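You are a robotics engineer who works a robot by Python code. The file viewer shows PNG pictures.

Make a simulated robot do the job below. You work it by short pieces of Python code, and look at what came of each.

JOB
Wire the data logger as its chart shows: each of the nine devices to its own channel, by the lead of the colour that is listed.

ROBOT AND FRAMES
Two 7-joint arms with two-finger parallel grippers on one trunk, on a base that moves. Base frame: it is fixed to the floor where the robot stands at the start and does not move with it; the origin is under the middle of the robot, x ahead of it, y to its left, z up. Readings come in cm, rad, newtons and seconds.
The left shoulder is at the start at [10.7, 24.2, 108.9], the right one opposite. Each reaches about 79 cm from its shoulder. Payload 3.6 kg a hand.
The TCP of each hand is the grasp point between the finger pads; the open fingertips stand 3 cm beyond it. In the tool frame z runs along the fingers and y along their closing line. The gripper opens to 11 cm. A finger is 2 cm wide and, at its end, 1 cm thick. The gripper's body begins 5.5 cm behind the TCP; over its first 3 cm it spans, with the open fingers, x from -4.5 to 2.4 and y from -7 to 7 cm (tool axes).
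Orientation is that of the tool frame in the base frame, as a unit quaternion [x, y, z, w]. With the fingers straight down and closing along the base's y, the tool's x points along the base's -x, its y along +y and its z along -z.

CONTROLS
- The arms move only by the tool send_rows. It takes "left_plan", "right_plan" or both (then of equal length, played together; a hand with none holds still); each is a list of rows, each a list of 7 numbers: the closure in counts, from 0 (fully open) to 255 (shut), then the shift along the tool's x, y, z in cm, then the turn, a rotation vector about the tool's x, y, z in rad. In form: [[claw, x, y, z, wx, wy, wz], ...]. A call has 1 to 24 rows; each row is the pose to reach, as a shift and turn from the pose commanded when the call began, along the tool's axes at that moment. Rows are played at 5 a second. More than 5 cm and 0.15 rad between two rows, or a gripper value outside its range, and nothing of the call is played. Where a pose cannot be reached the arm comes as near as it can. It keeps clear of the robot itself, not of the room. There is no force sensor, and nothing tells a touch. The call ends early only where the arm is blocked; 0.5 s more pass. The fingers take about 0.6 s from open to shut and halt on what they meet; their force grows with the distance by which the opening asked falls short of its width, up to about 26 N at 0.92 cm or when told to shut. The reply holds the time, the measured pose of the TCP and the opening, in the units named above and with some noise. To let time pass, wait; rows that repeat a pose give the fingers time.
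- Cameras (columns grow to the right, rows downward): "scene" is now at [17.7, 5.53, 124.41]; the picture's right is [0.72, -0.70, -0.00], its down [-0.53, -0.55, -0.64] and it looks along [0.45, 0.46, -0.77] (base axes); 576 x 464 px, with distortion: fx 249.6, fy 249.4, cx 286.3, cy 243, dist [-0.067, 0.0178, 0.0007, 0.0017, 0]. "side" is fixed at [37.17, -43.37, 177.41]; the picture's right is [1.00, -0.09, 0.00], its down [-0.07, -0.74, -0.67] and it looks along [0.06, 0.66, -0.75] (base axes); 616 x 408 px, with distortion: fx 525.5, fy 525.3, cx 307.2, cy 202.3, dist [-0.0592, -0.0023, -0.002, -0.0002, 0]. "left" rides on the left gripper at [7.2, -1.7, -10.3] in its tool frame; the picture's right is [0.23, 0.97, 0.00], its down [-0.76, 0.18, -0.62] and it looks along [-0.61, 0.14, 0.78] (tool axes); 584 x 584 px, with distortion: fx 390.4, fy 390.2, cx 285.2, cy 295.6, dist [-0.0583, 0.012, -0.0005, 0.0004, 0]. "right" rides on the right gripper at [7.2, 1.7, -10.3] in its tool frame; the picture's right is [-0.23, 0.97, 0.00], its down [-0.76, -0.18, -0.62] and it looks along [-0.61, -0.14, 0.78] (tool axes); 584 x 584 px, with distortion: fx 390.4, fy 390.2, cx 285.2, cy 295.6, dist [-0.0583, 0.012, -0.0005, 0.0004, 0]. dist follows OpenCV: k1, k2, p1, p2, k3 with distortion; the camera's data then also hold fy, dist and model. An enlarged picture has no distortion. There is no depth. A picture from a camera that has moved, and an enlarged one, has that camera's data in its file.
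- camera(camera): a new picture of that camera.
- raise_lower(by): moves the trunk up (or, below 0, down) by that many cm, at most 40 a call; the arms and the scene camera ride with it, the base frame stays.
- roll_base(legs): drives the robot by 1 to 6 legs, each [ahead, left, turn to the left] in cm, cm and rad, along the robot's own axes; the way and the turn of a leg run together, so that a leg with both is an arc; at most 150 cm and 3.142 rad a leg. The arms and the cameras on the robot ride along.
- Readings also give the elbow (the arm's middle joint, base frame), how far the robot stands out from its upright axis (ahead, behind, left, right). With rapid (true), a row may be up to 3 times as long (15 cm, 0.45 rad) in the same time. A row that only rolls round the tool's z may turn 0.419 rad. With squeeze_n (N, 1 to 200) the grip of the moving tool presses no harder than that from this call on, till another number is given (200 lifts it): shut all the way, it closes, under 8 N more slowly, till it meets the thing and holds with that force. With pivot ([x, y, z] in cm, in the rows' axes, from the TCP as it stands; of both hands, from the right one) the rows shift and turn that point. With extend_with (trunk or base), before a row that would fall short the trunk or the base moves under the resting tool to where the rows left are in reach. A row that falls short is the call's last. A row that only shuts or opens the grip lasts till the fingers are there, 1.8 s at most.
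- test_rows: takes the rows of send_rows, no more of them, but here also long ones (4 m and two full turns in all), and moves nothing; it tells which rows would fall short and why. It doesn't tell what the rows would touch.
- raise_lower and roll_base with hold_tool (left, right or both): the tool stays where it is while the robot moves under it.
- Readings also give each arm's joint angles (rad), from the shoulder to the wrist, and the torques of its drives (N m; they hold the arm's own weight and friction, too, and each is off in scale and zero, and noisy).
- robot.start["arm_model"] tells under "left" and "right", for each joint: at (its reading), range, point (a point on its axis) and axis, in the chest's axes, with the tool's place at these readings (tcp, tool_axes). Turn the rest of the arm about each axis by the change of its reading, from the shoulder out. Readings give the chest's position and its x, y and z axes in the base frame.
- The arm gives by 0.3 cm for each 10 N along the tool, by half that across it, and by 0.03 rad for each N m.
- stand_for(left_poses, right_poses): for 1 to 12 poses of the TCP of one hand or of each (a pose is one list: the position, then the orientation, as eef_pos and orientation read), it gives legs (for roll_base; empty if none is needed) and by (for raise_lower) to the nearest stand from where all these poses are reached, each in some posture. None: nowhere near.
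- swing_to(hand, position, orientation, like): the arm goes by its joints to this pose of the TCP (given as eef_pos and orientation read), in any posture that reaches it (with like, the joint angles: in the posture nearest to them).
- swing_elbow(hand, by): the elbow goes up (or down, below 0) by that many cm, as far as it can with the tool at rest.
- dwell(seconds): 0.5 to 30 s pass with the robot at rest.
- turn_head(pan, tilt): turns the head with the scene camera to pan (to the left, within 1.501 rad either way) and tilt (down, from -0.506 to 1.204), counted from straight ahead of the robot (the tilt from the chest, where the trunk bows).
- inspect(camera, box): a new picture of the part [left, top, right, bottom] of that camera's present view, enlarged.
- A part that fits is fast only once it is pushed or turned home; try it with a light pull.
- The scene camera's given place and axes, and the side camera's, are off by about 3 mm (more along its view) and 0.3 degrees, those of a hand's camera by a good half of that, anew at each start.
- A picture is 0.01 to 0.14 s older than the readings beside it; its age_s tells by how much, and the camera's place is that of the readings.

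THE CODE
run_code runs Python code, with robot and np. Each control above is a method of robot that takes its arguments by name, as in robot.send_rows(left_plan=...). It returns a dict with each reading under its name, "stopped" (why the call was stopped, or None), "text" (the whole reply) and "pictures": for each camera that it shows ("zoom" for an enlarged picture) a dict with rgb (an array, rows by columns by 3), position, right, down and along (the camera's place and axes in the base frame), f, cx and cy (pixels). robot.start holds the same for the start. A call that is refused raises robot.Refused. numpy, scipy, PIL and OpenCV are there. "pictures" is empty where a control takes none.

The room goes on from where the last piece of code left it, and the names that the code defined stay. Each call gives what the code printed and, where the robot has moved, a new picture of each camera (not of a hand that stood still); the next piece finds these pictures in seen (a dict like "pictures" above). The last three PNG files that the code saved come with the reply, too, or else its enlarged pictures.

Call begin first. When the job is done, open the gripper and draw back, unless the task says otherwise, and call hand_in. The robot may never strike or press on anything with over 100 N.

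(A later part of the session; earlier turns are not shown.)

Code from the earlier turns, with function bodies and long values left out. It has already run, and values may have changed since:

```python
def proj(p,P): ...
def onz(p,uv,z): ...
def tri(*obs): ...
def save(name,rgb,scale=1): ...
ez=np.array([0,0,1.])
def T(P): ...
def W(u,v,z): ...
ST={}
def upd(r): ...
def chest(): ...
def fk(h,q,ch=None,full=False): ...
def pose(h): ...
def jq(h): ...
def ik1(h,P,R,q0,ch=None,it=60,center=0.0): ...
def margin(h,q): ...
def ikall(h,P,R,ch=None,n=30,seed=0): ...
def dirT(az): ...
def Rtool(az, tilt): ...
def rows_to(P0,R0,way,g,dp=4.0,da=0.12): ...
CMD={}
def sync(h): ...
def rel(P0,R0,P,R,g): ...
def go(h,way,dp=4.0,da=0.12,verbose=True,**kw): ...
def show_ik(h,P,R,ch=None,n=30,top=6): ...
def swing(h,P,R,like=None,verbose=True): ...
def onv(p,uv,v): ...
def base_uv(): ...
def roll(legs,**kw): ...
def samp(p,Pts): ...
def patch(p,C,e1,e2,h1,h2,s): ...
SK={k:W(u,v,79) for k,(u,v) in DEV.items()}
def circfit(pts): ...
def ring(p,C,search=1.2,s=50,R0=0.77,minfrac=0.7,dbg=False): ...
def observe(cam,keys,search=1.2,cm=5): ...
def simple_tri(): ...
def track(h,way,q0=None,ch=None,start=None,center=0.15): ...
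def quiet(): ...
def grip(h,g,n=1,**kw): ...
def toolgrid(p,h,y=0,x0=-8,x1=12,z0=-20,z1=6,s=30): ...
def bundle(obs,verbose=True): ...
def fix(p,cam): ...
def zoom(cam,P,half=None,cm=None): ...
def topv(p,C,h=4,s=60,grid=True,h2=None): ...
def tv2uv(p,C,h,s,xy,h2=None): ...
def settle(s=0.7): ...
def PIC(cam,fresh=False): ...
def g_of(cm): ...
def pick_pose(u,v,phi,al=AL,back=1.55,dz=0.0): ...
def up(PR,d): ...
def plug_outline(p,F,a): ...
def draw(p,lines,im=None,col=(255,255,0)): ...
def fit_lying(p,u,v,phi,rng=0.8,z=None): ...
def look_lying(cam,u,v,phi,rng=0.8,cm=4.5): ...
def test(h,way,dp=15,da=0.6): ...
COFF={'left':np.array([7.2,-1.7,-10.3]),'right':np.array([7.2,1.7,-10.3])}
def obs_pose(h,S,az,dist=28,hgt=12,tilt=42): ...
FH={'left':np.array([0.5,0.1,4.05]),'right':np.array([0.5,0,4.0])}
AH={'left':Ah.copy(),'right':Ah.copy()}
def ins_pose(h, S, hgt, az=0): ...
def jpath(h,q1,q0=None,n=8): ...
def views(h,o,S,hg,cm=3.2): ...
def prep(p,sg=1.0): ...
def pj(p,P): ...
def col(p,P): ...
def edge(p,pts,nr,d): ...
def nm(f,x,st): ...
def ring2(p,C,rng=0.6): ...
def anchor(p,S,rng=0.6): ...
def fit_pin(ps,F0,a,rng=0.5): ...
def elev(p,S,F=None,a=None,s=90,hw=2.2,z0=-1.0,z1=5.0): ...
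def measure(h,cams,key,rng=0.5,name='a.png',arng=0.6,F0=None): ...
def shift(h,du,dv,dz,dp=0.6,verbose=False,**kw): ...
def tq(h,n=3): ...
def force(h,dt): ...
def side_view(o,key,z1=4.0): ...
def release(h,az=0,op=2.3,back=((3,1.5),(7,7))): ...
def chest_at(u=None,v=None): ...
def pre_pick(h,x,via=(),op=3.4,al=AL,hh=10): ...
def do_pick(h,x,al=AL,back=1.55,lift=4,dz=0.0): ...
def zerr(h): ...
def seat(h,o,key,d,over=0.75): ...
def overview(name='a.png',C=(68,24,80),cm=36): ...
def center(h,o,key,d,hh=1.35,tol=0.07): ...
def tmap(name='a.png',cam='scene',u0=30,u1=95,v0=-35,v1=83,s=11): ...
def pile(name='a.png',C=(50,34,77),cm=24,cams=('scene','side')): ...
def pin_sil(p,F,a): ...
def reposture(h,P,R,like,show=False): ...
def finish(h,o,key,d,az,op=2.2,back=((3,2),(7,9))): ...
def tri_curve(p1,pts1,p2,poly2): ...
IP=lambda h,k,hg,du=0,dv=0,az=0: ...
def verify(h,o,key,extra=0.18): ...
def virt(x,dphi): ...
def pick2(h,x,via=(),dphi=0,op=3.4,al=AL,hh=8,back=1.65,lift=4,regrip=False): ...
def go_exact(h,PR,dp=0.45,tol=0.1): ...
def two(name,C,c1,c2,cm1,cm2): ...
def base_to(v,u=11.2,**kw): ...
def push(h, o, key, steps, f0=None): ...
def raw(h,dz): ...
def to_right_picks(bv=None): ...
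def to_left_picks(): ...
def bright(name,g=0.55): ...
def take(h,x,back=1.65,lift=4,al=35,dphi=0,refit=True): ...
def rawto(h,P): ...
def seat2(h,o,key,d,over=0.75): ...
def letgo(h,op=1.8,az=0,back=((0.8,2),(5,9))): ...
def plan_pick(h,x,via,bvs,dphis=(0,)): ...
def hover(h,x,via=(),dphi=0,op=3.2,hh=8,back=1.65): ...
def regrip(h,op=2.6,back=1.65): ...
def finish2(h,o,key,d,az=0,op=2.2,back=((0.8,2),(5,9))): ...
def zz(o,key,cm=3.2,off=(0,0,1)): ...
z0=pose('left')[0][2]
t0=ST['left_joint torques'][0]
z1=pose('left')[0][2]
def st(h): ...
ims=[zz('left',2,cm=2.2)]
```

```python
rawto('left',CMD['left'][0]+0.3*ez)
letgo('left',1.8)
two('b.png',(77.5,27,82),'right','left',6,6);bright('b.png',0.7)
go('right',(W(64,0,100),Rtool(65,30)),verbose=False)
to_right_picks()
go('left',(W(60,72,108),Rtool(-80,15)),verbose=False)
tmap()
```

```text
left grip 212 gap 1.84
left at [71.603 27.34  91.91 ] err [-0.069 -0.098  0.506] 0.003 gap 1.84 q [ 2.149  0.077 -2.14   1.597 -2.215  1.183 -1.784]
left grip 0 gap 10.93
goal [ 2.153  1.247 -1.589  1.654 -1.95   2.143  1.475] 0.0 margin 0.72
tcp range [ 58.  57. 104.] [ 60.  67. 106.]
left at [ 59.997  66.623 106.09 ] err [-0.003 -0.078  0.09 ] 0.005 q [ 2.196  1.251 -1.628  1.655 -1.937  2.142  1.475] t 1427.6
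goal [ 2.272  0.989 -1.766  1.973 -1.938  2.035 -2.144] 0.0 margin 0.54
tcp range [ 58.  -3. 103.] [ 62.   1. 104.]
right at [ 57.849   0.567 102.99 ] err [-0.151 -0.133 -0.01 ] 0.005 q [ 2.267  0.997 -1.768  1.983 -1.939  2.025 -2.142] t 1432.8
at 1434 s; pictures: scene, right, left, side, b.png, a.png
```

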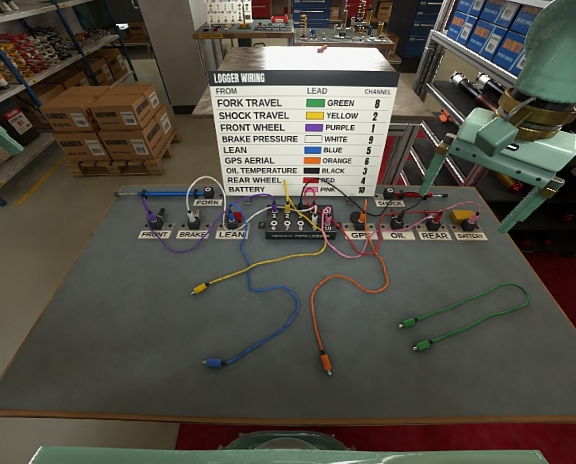

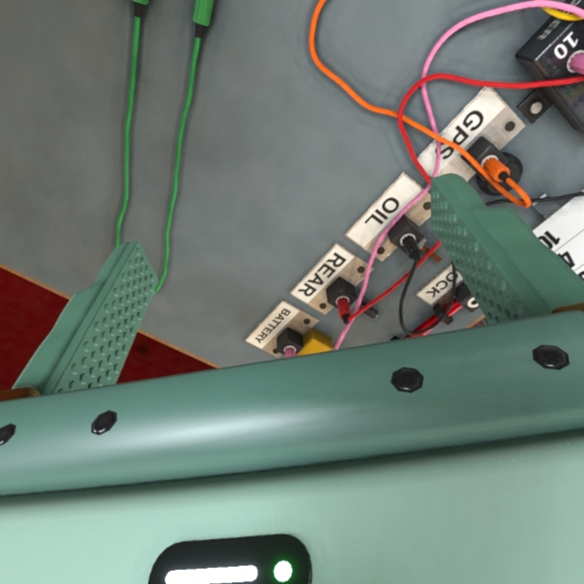

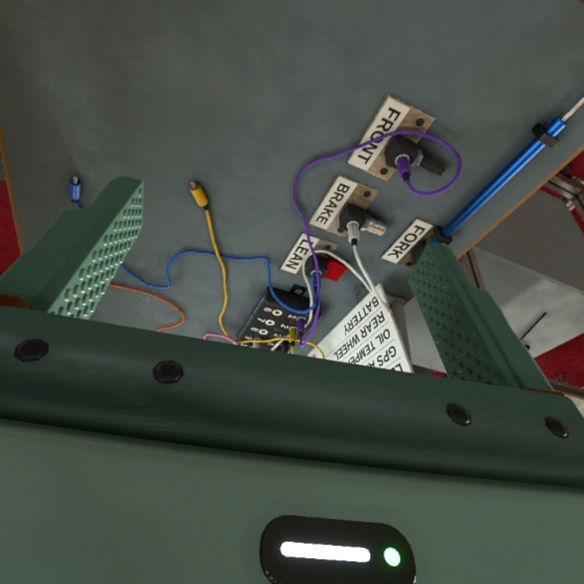

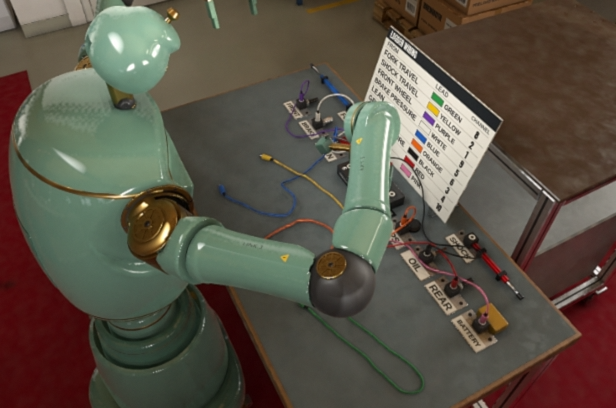

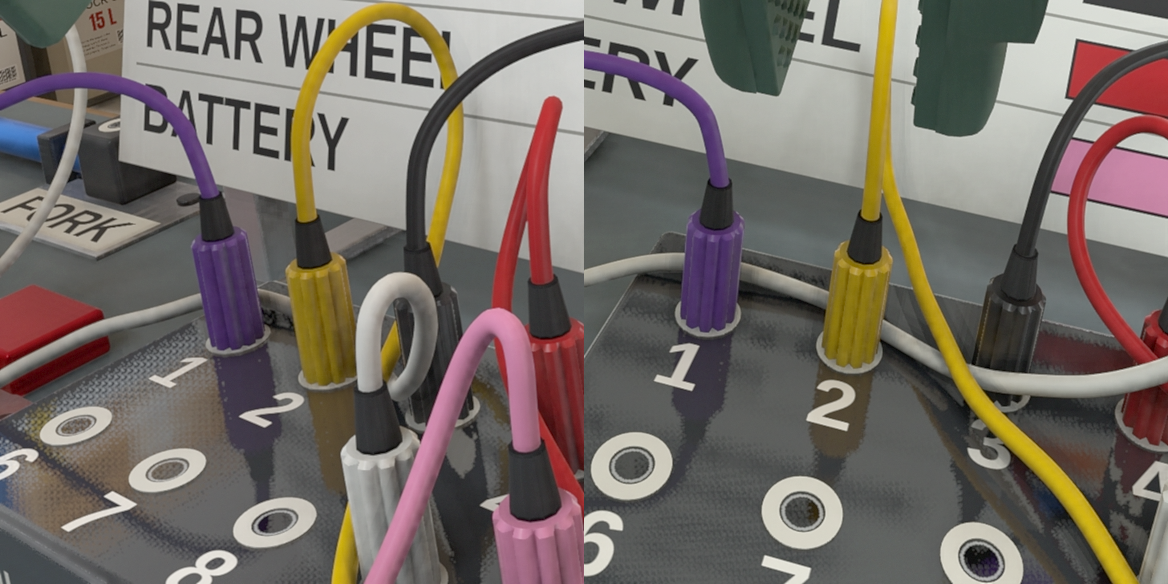

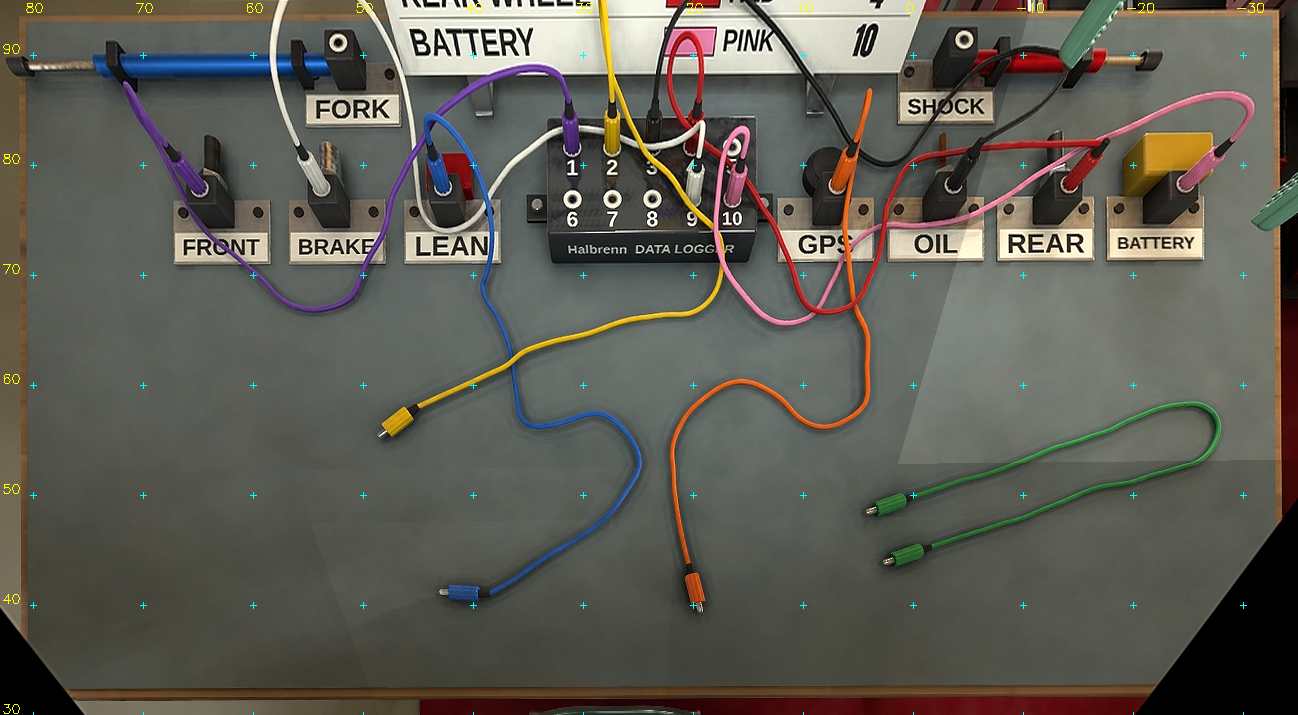

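```python
x,im=look_lying('scene',55.7,47.8,128,1.0)
x=hover('right',x,[(W(59,24,99),Rtool(-50,-35))],op=3.0)
if x is not None: PR=take('right',x)
```

```text
scene plug [ 55.68  47.72 127.63]
track (array([ 1.342, -0.182, -1.492,  0.727, -1.406,  1.425, -2.004]), 0.22, np.float64(97.1), np.float64(0.0))
right grip 185 gap 3.02
right at [57.888 44.916 81.07 ] err [ 0.054 -0.004  0.03 ] 0.004 gap 3.02 q [ 1.361 -0.145 -1.457  0.819 -1.436  1.426 -1.936]
right plug [ 55.66  47.74 128.11]
right plug [ 55.65  47.57 128.05]
right exact err [ 0.01  0.09 -0.1 ]
right grip 255 gap 1.19
right at [57.819 44.685 82.49 ] err [-0.012 -0.101 -0.05 ] 0.003 gap 1.18 q [ 1.386 -0.129 -1.454  0.867 -1.435  1.429 -1.899]
at 1446 s; pictures: scene, right, side, a.png
```

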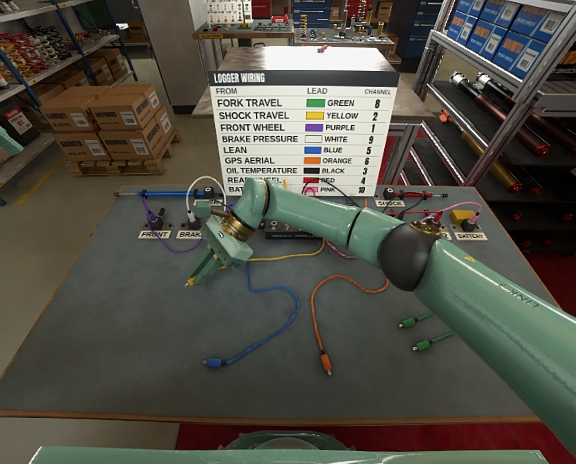

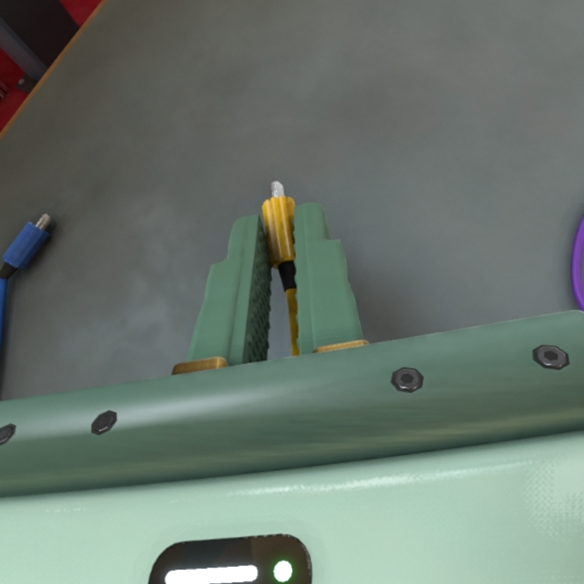

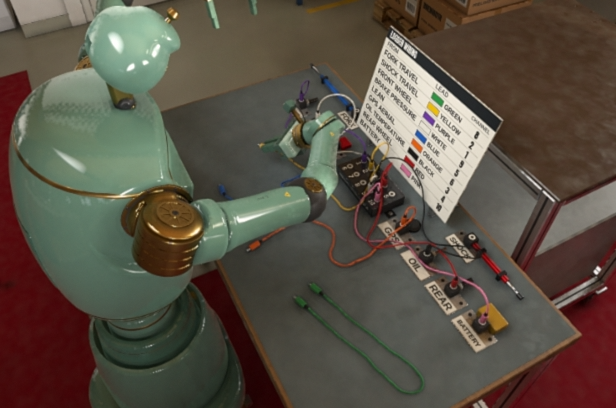

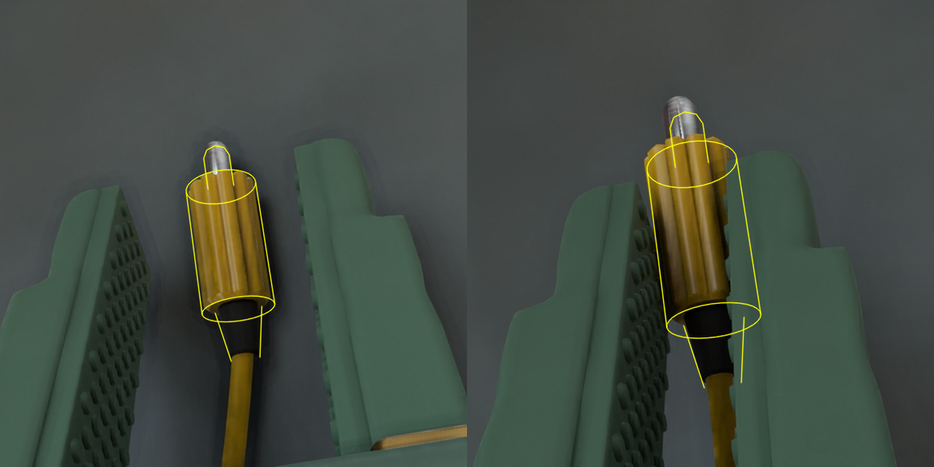

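```python
FH['right']=FH['right']+0.2*AH['right']
w=[(W(58,40,96),Rtool(-60,-55)),(W(61,31,115),Rtool(-72,-62)),(W(66,24,132),Rtool(-82,-78))]
t=track('right',w);print(t)
if t[3]<0.3:
    go('right',w,dp=2.0)
    go('left',(W(62,62,103),Rtool(-65,35)),verbose=False)
    go('right',(W(68,14,130),Rtool(-86,-75)),dp=2.0)
    base_to(13,hold_tool='right')
    settle();two('a.png',(77,22,87),'left','scene',12,14);bright('a.png',0.75)
```

```text
(array([ 2.008,  0.434, -0.988,  1.165, -1.106,  1.491, -1.153]), 0.37, np.float64(99.4), np.float64(0.0))
right at [ 65.977  23.913 132.05 ] err [-0.023 -0.087  0.05 ] 0.003 gap 1.18 q [ 1.958  0.417 -0.899  1.185 -1.201  1.518 -1.121]
right at [ 67.784  13.819 129.95 ] err [-0.216 -0.181 -0.05 ] 0.008 gap 1.18 q [ 1.955  0.604 -0.927  1.138 -1.232  1.73  -1.297]
base (array([11.277, 13.465]), np.float64(0.004935746031829558)) t 1458.9
at 1460 s; pictures: scene, right, left, side, a.png
```

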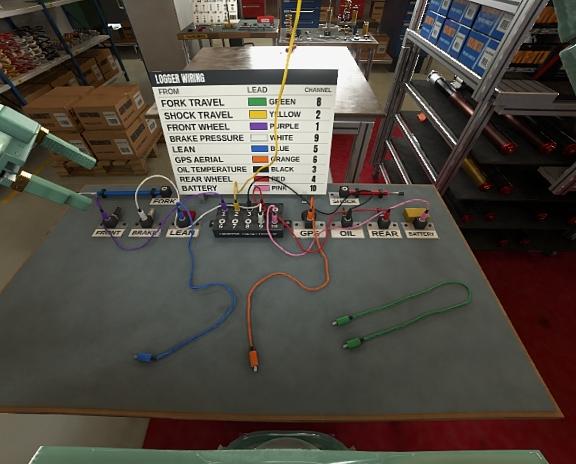

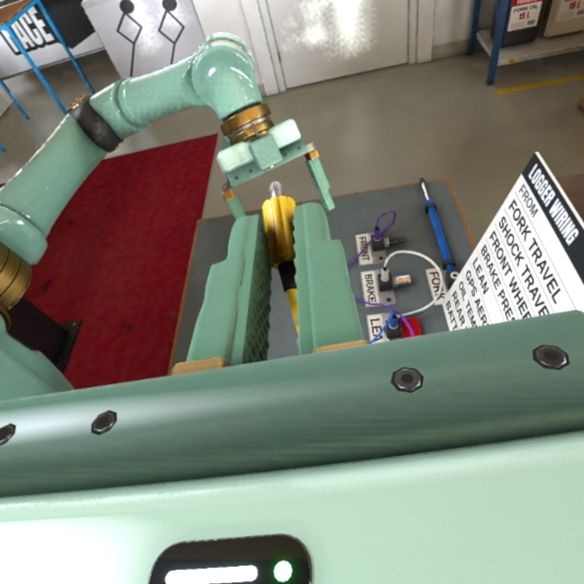

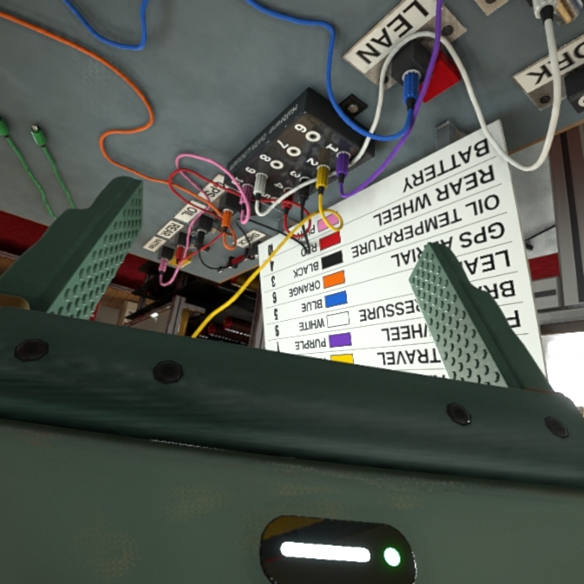

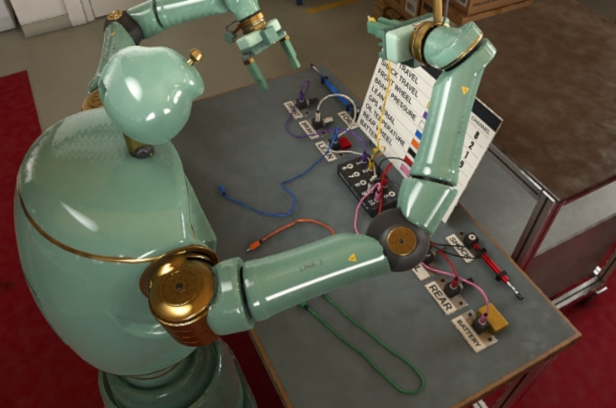

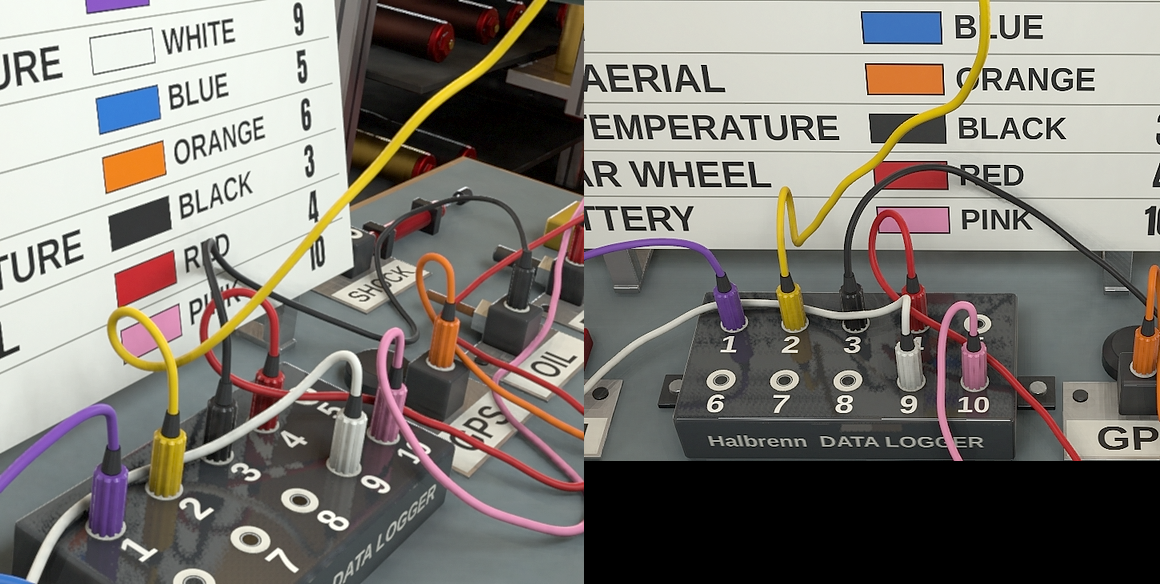

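```python
w=[(W(70,20,133.5),Rtool(-86,-88))]
t=track('right',w);print(t)
if t[3]<0.3:
    go('right',w,dp=0.8)
    settle(1.5);two('a.png',(77,24,87),'left','scene',12,14);bright('a.png',0.75)
```

```text
(array([ 1.97 ,  0.134, -0.879,  0.908, -1.169,  1.288, -1.145]), 0.54, np.float64(117.0), np.float64(0.0))
right at [ 69.981  19.918 133.82 ] err [-0.019 -0.082  0.32 ] 0.004 gap 1.18 q [ 1.957  0.131 -0.848  0.915 -1.206  1.302 -1.136]
at 1463 s; pictures: scene, right, side, a.png
```

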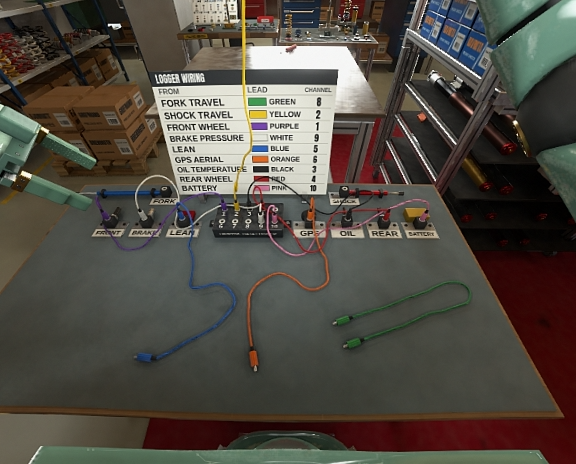

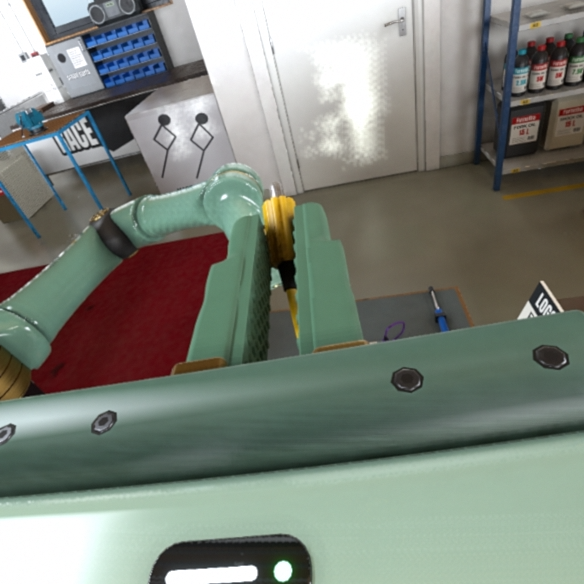

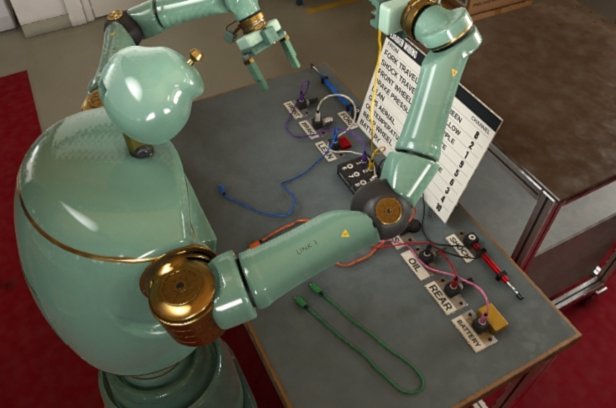

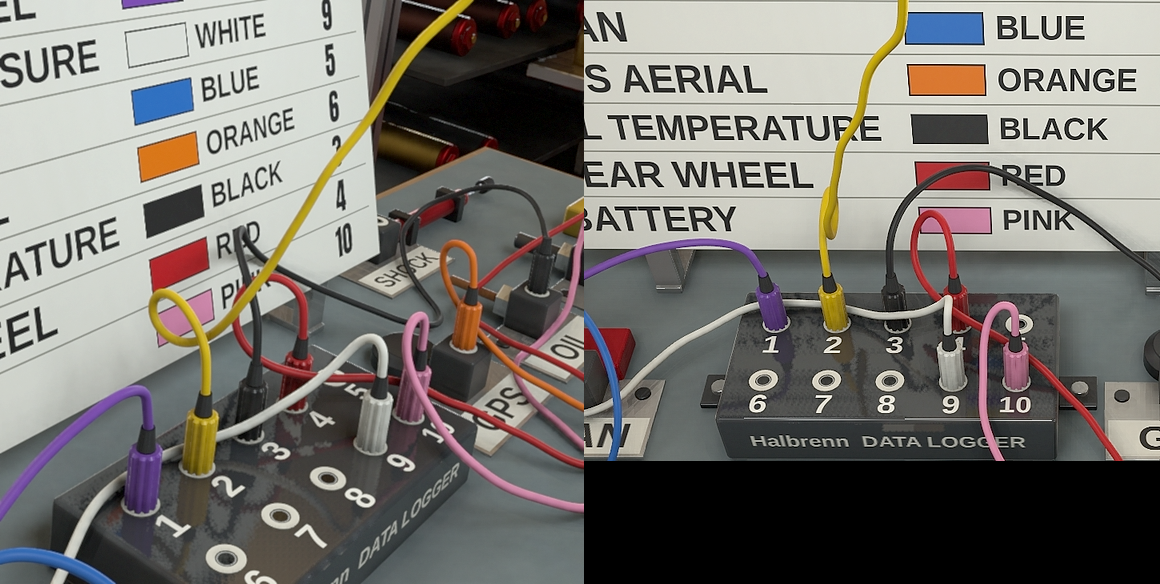

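```python
w=[(W(72,10,128),Rtool(-90,-78)),(W(76,0,123),Rtool(-100,-68)),(W(79,-9,113),Rtool(-105,-50)),(W(81,-13,103),Rtool(-65,0)),(W(84,-14,96),Rtool(-10,38))]
for i in range(1,6): print(track('right',w[:i])[1:])
t=track('right',w)
if t[3]<0.3:
    go('right',w,dp=1.8)
    go('left',obs_pose('left',SK[5],-55,36,24,40),verbose=False)
    settle();two('a.png',(80,12,85),'left','scene',15,18);bright('a.png',0.75)
```

```text
(0.63, np.float64(115.8), np.float64(0.0))
(0.63, np.float64(115.8), np.float64(0.0))
(0.63, np.float64(115.8), np.float64(0.0))
(0.05, np.float64(115.8), np.float64(1.02))
(0.02, np.float64(83.2), np.float64(212.4))
at 1463 s; pictures: none, as the robot has not moved
```

```python
w=[(W(72,10,128),Rtool(-90,-78)),(W(76,0,123),Rtool(-100,-68)),(W(77,-10,113),Rtool(-98,-50)),(W(77,-15,103),Rtool(-60,-5)),(W(83,-15,95),Rtool(-15,35))]
for i in range(3,6): print(track('right',w[:i])[1:])
t=track('right',w)
if t[3]<0.3:
    go('right',w,dp=1.8)
    go('left',obs_pose('left',SK[5],-55,36,24,40),verbose=False)
    settle();two('a.png',(80,12,85),'left','scene',15,18);bright('a.png',0.75)
```

```text
(0.63, np.float64(115.8), np.float64(0.0))
(0.5, np.float64(115.8), np.float64(0.0))
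(0.5, np.float64(115.6), np.float64(0.0))
right at [ 82.873 -15.034  95.29 ] err [-0.127 -0.034  0.29 ] 0.004 gap 1.14 q [ 1.936  0.663 -1.794  1.323 -2.327  1.314 -2.449]
at 1474 s; pictures: scene, right, left, side, a.png
```

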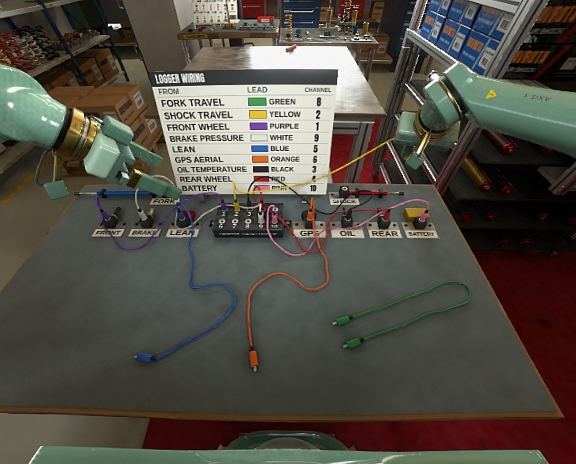

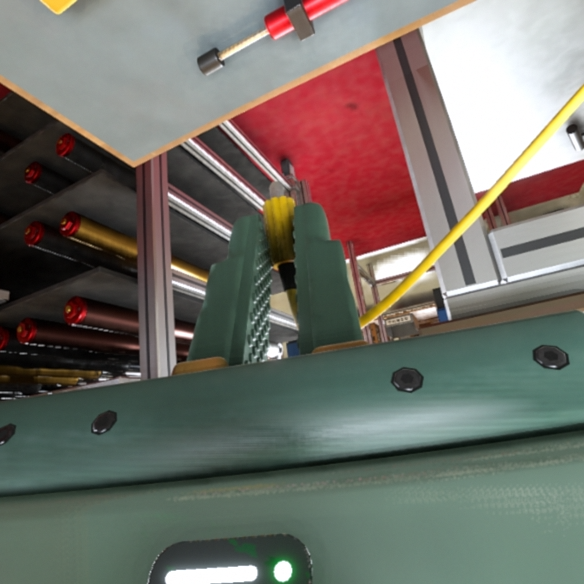

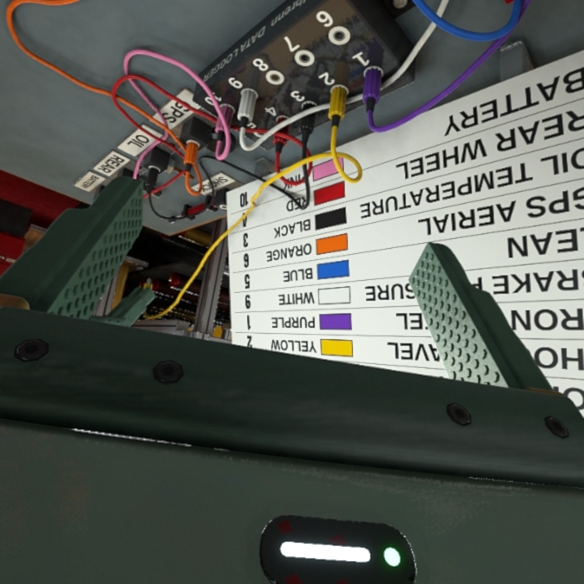

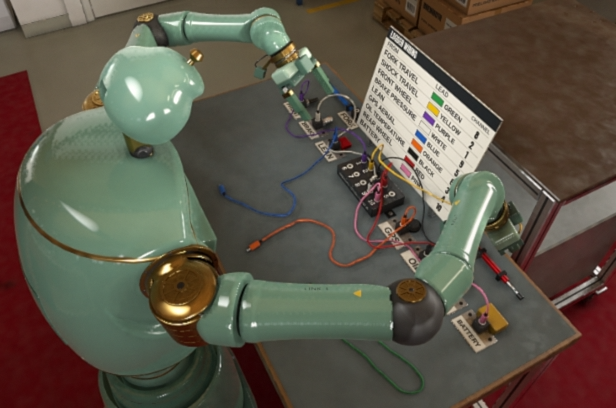

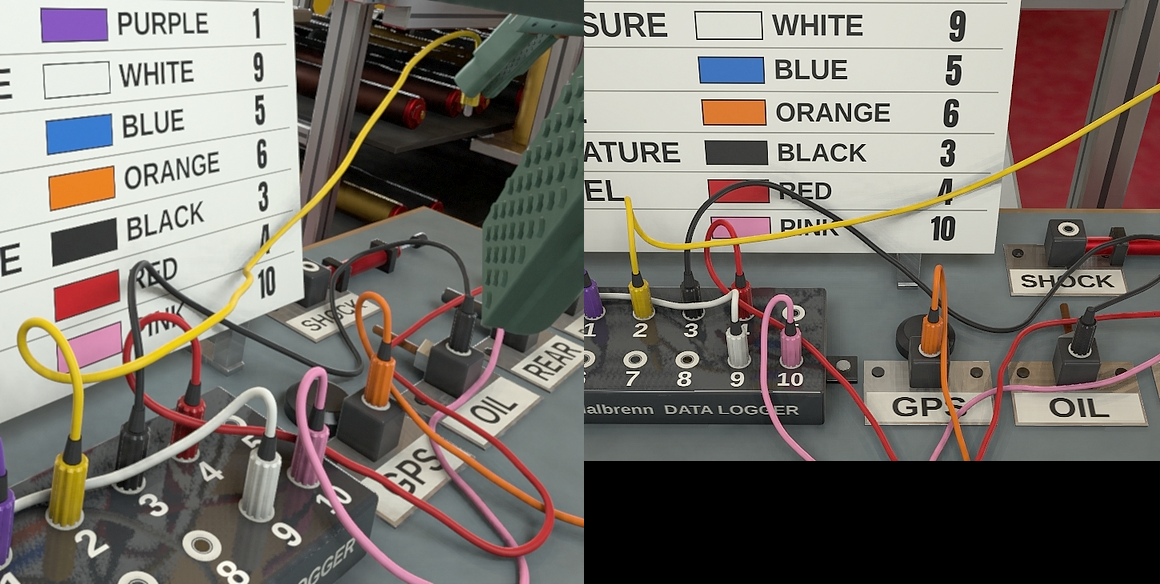

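```python
P,R=pose('right');z1=zoom('right',P+R@(FH['right']-1.2*AH['right']),cm=3.5)
save('a.png',draw(z1,plug_outline(z1,P+R@FH['right'],R@AH['right'])))
def board_clear(P,R):
    pts=np.array([[x,y,z] for x in(-4.5,-1,2.4) for y in(-7,-3.5,0,3.5,7) for z in(-5.5,-8.5,-12)])
    Q=np.array([T(P+R@p) for p in pts]);out=[]
    for u,v,z in Q:
        ub=84.5+(z-80)*8.5/28;dn=(ub-u)*0.957;dv=max(3-v,v-45,0)
        out.append(np.hypot(max(dn,0),dv))
    return round(min(out),1),Q[:,2].min().round(1)
for az in (0,15,25,35):
    P,R=ins_pose('right',SK['SHOCK'],0,az);q,e=ik1('right',P,R,jq('right'),center=0.15)
    print(az,board_clear(P,R),'cam',T(P+R@COFF['right']).round(1),q.round(2),round(e,2))
for az,dist,hg in ((-55,32,22),(-48,32,20),(-60,30,22)):
    OP=obs_pose('left',SK['SHOCK'],az,dist,hg,40);print(az,T(OP[0]).round(1),board_clear(*OP),track('left',[OP]))
```

```text
0 (np.float64(0.4), np.float64(85.8)) cam [74.7 -1.3 87. ] [ 1.77  0.29 -2.    0.95 -2.08  0.88 -2.44] 0.0
15 (np.float64(2.1), np.float64(85.8)) cam [74.8 -4.9 87. ] [ 1.75  0.35 -1.96  0.95 -1.86  0.76 -2.84] 0.0
25 (np.float64(3.1), np.float64(85.8)) cam [75.3 -7.3 87. ] [ 1.74  0.37 -1.95  0.89 -1.61  0.72 -2.98] 7.07
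35 (np.float64(4.1), np.float64(85.8)) cam [76.2 -9.5 87. ] [ 1.65  0.37 -1.73  0.79 -1.58  0.84 -2.98] 19.69
-55 [78.4 14.2 97.6] (np.float64(7.5), np.float64(100.2)) (array([ 1.644,  0.296, -1.233,  1.248, -2.123,  1.293,  2.705]), 0.25, np.float64(106.3), np.float64(0.0))
-48 [76.4 12.9 95.6] (np.float64(9.4), np.float64(98.2)) (array([ 1.482,  0.261, -1.076,  1.399, -2.477,  1.43 ,  2.882]), 0.12, np.float64(101.9), np.float64(0.0))
-60 [81.  13.3 97.6] (np.float64(4.8), np.float64(100.2)) (array([ 1.726,  0.204, -1.337,  0.993, -1.88 ,  1.228,  2.472]), 0.34, np.float64(107.8), np.float64(0.0))
at 1474 s; pictures: a.png
```

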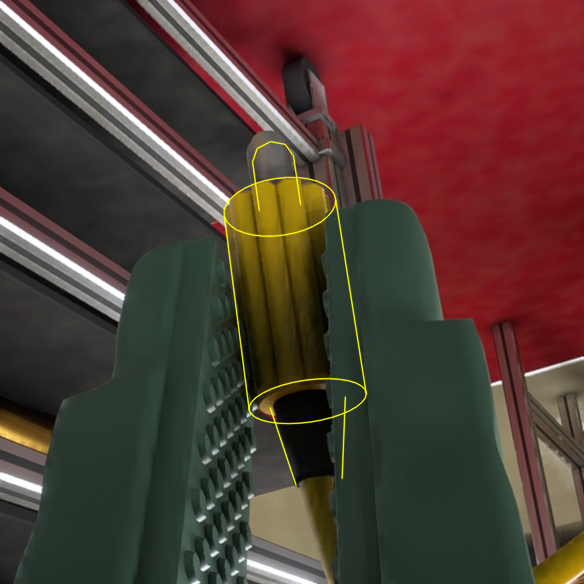

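```python
go('left',(W(64,44,102),Rtool(-60,35)),verbose=False)
base_to(7,hold_tool='right')
AZ=18
w=[IP('right','SHOCK',11,du=-1.5,dv=-6,az=10),IP('right','SHOCK',7,du=-0.3,dv=-0.5,az=AZ)]
t=track('right',w+[IP('right','SHOCK',0,az=AZ)]);print(t,[board_clear(*p) for p in w])
OP=obs_pose('left',SK['SHOCK'],-57,32,22,40);t2=track('left',[up(OP,2),OP]);print(T(OP[0]),t2,board_clear(*OP))
if t[3]<0.3 and t2[3]<0.3:
    go('right',w,dp=1.2)
    go('left',[up(OP,2),OP])
    settle();two('a.png',T(SK['SHOCK'])+[-1,0,4],'left','right',9,8);bright('a.png',0.75)
```

```text
base (array([10.865,  6.932]), np.float64(0.001935746031829555)) t 1477.0
(array([ 1.733,  0.212, -1.94 ,  0.849, -1.846,  0.78 , -2.867]), 0.13, np.float64(107.0), np.float64(0.0)) [(np.float64(8.2), np.float64(96.8)), (np.float64(4.7), np.float64(92.8))]
[79.04  14.555 97.568] (array([ 1.708,  0.458, -1.341,  1.268, -1.89 ,  1.226,  2.561]), 0.44, np.float64(108.1), np.float64(0.0)) (np.float64(6.8), np.float64(100.2))
right at [86.502 -4.125 90.01 ] err [ 0.167 -0.012  0.326] 0.007 gap 1.15 q [ 1.765  0.304 -1.693  0.984 -2.082  1.026 -2.923]
left at [78.772 14.458 97.72 ] err [-0.267 -0.097  0.152] 0.006 gap 10.93 q [ 1.761  0.475 -1.442  1.283 -1.799  1.157  2.585]
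at 1483 s; pictures: scene, right, left, side, a.png
```

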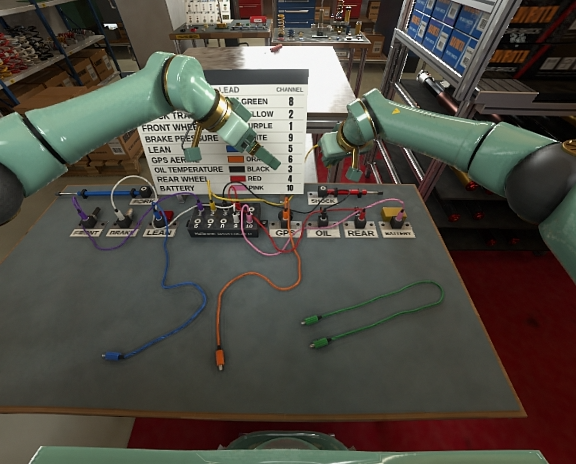

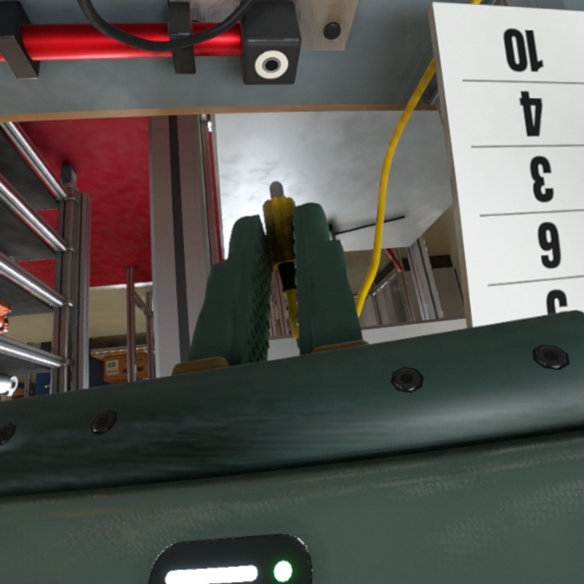

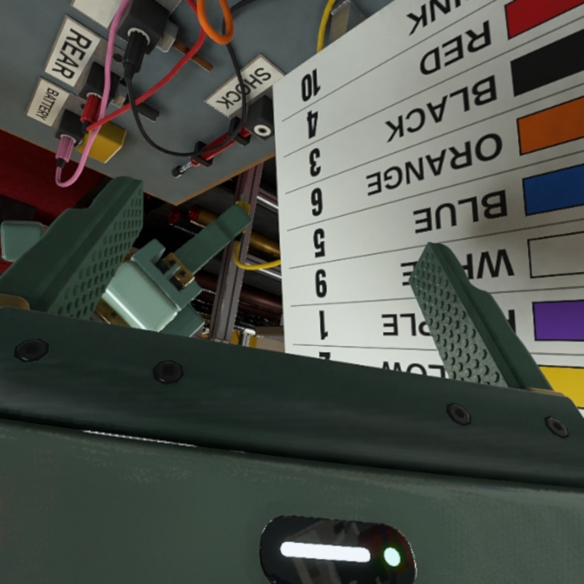

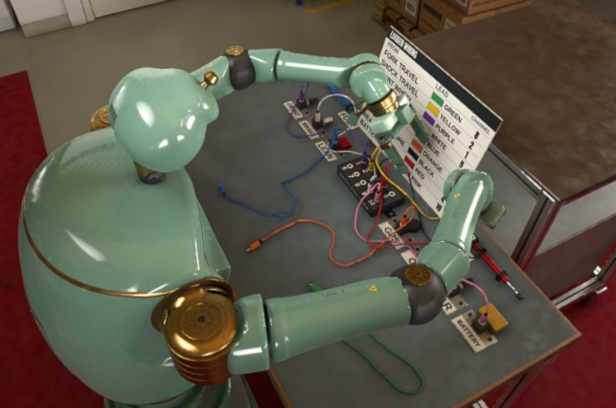

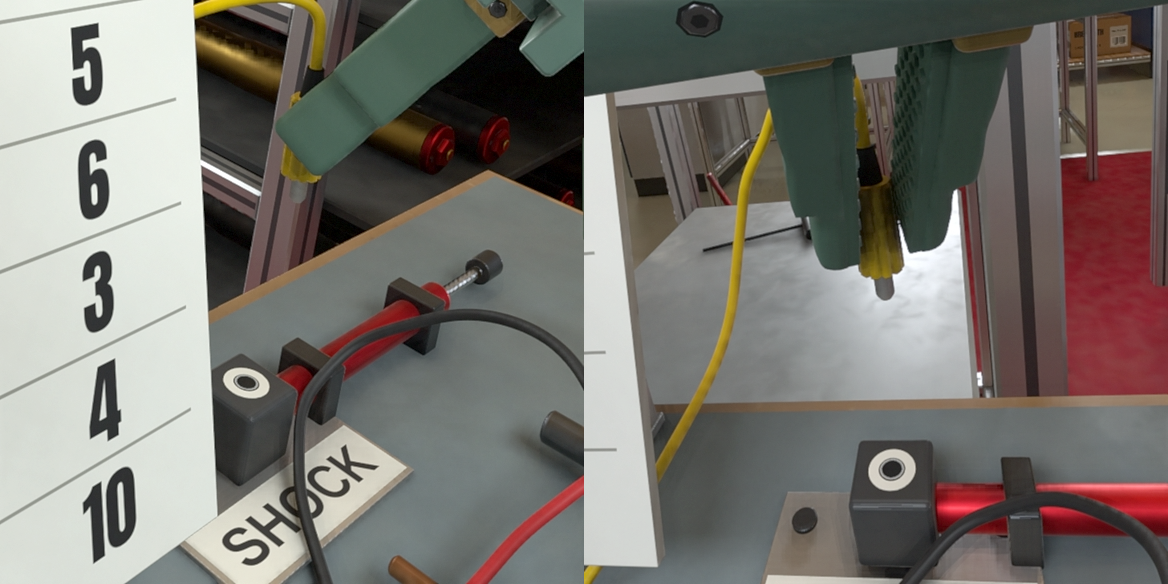

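```python
AZ=16
go('right',[IP('right','SHOCK',4.5,az=AZ),IP('right','SHOCK',2.0,az=AZ)],dp=0.6)
d=measure('right',['right','left'],'SHOCK',rng=0.6);bright('a.png',0.75)
two('b.png',(85,0,86),'side','scene',10,10)
```

```text
right at [86.695 -3.363 85.06 ] err [0.079 0.188 0.376] 0.001 gap 1.15 q [ 1.676  0.237 -1.705  0.881 -2.11   0.948 -2.868]
offset [0.06 0.03 2.5 ] score 1.71 model [0.07 0.15 2.38] anch [(array([0.22, 0.04, 0.  ]), np.float64(0.998), np.float64(2.55)), (array([ 0.13, -0.12,  0.  ]), np.float64(1.0), np.float64(2.43))]
at 1486 s; pictures: scene, right, side, a.png, b.png
```

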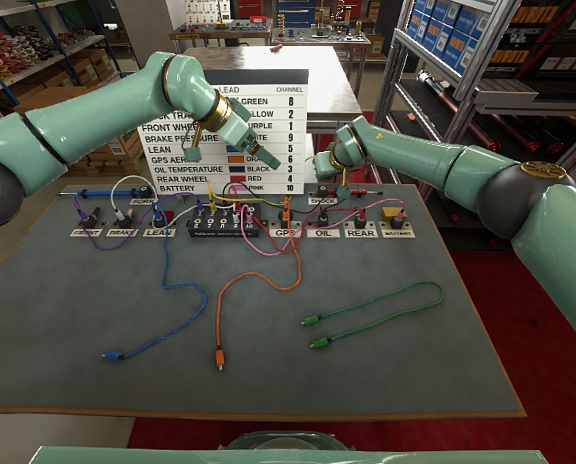

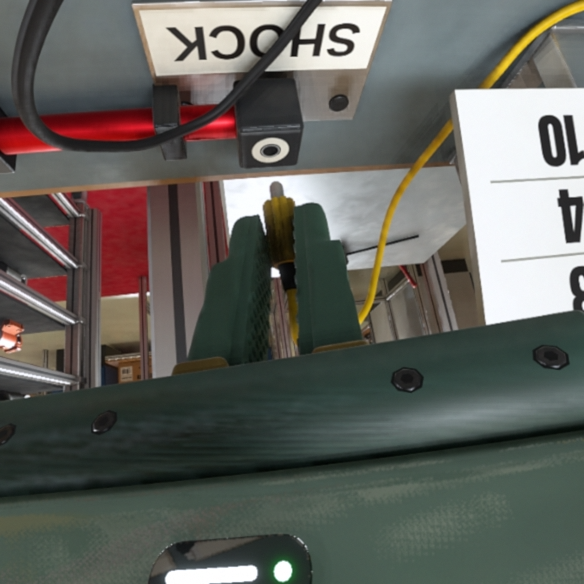

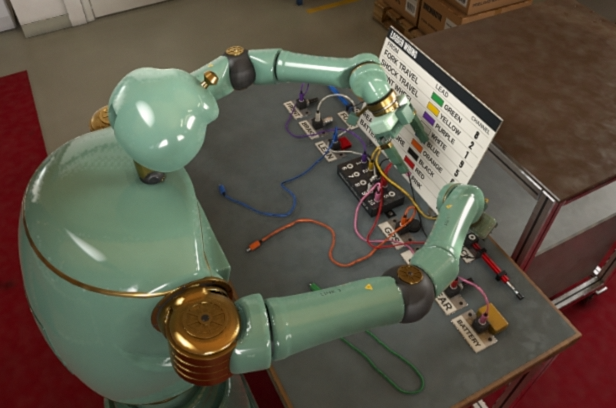

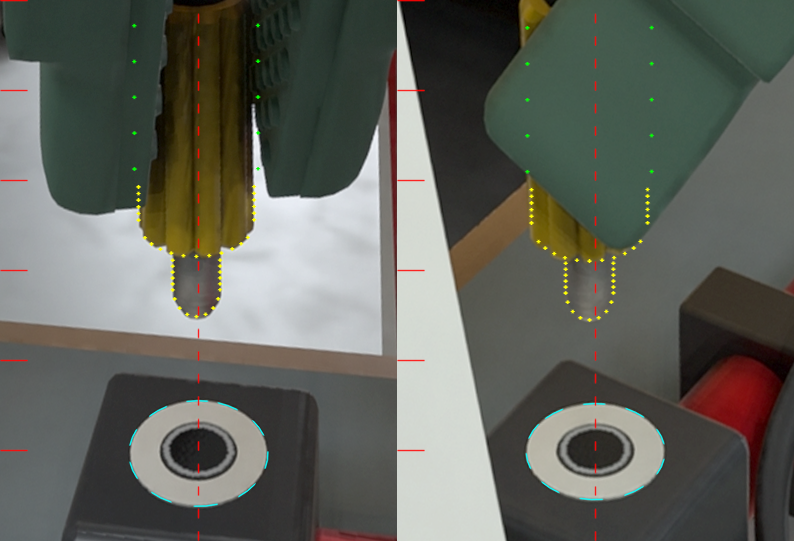

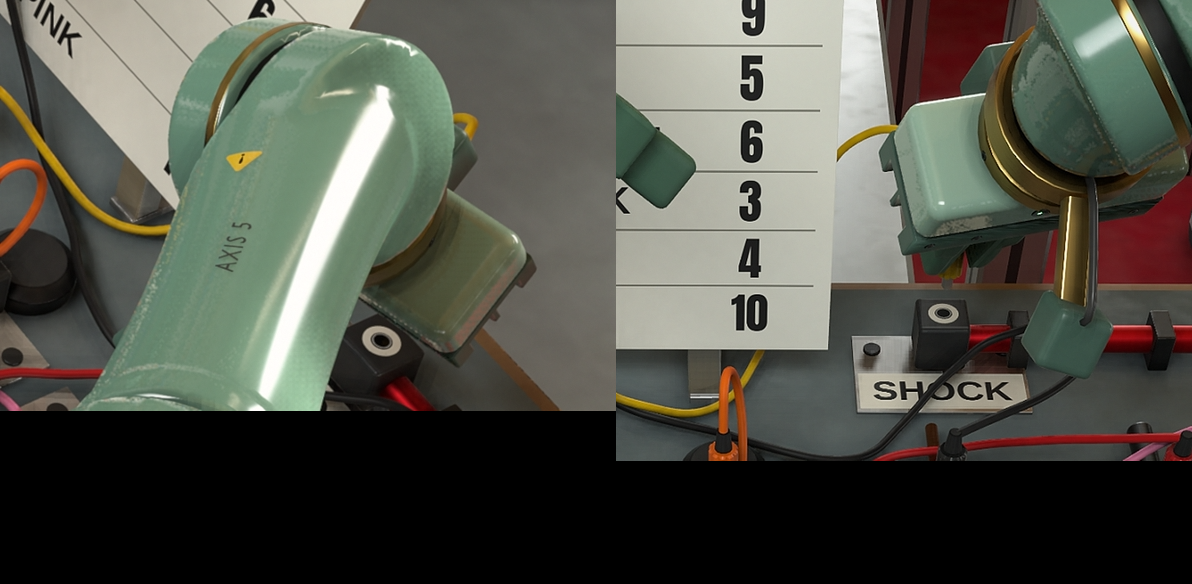

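```python
ok=finish2('right','left','SHOCK',d,az=AZ,op=2.4);bright('a.png',0.7);print(ok)
```

```text
offset [ 0.07 -0.06  1.39] score 1.63 model [0.21 0.18 1.29] anch [(array([ 0.03, -0.08,  0.  ]), np.float64(1.012), np.float64(2.25)), (array([ 0.13, -0.12,  0.  ]), np.float64(1.001), np.float64(2.11))]
offset [ 0.03 -0.06  1.29] score 1.62 model [0.18 0.18 1.2 ] anch [(array([ 0.23, -0.14,  0.  ]), np.float64(1.004), np.float64(2.28)), (array([ 0.13, -0.11,  0.  ]), np.float64(1.001), np.float64(2.18))]
 asked 0.40 face at 0.58 gap 1.14 dtorque -4.1
 asked -0.55 face at -0.09 gap 1.15 dtorque -7.6
 asked -0.75 face at -0.10 gap 1.15 dtorque -9.8
 asked 0.25 face at 0.06 gap 1.14 dtorque 4.1
 asked -0.20 face at 0.05 gap 1.14 dtorque -1.6
NOT SURE
False
at 1496 s; pictures: scene, right, side, b.png, a.png
```

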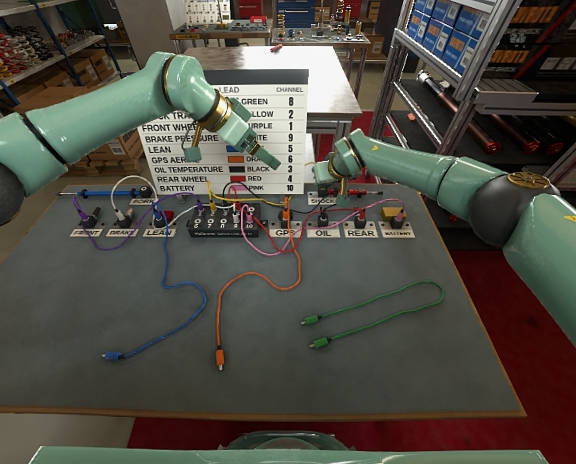

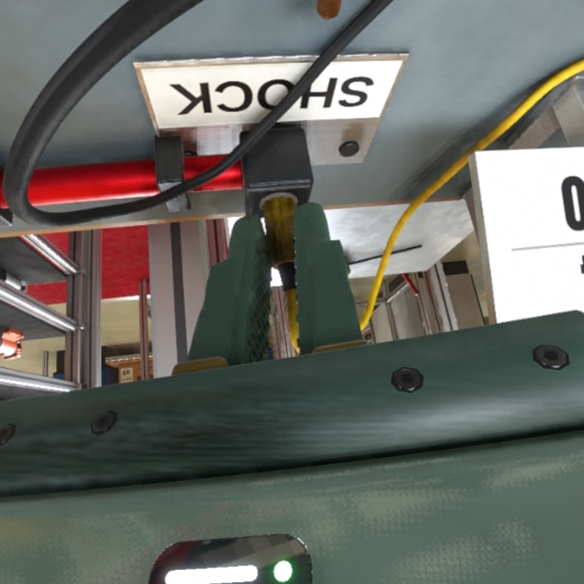

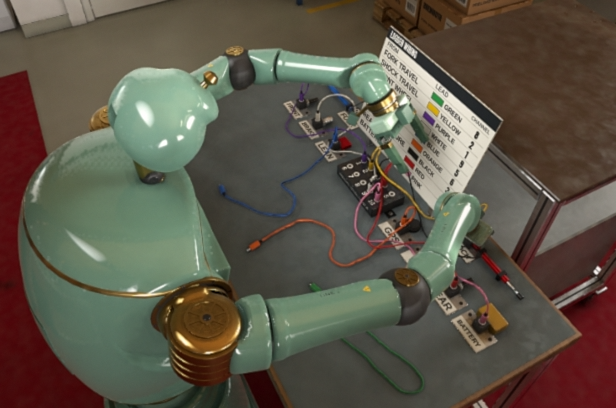

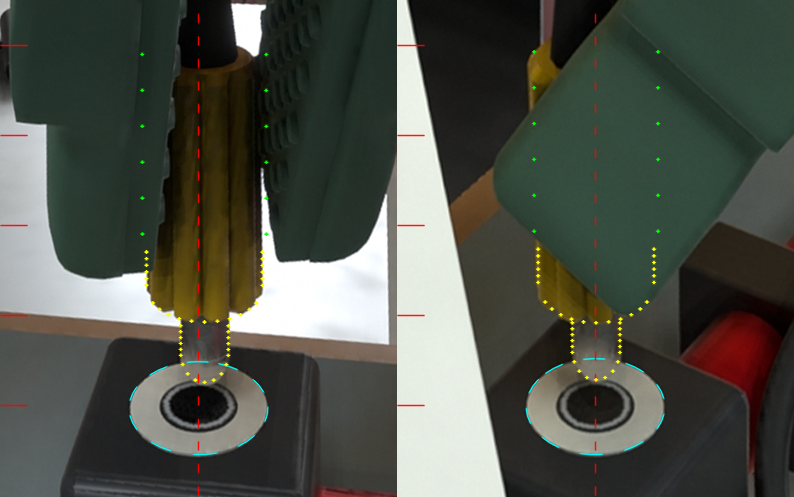

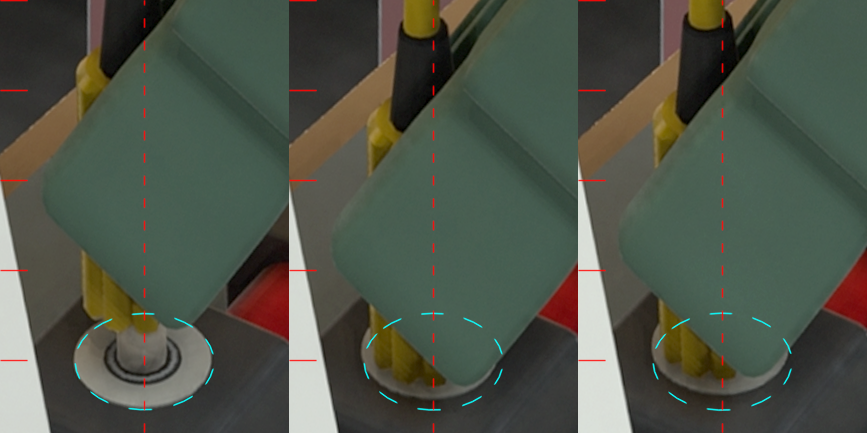

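```python
def pushpull(h,key,tfree,dpush=0.55,dt=3.2):
    ims=[]
    rawto(h,CMD[h][0]-dpush*ez);st(h);ims.append(zz(h,key,cm=1.8,off=(0,0,0.5)));up_=0
    for i in range(8):
        s=dpush+0.1 if i==0 else 0.13;up_+=s
        rawto(h,CMD[h][0]+s*ez);st(h)
        if ST[h+'_joint torques'][0]>tfree+dt: break
    ims.append(zz(h,key,cm=1.8,off=(0,0,0.5)))
    rawto(h,CMD[h][0]-(up_-dpush+0.15)*ez);st(h);ims.append(zz(h,key,cm=1.8,off=(0,0,0.5)))
    save('a.png',np.hstack(ims),0.75);bright('a.png',0.7)
tf=ST['right_joint torques'][0]+1.6;print('free torque',tf)
pushpull('right','SHOCK',tf)
```

```text
free torque 18.89
z 82.38 err 0.92 torque 10.4
z 82.40 err 0.29 torque 16.6
z 82.40 err 0.16 torque 17.4
z 82.41 err 0.04 torque 18.9
z 82.41 err -0.09 torque 19.5
z 82.73 err 0.10 torque 25.4
z 82.67 err 0.81 torque 14.4
at 1504 s; pictures: scene, side, a.png
```

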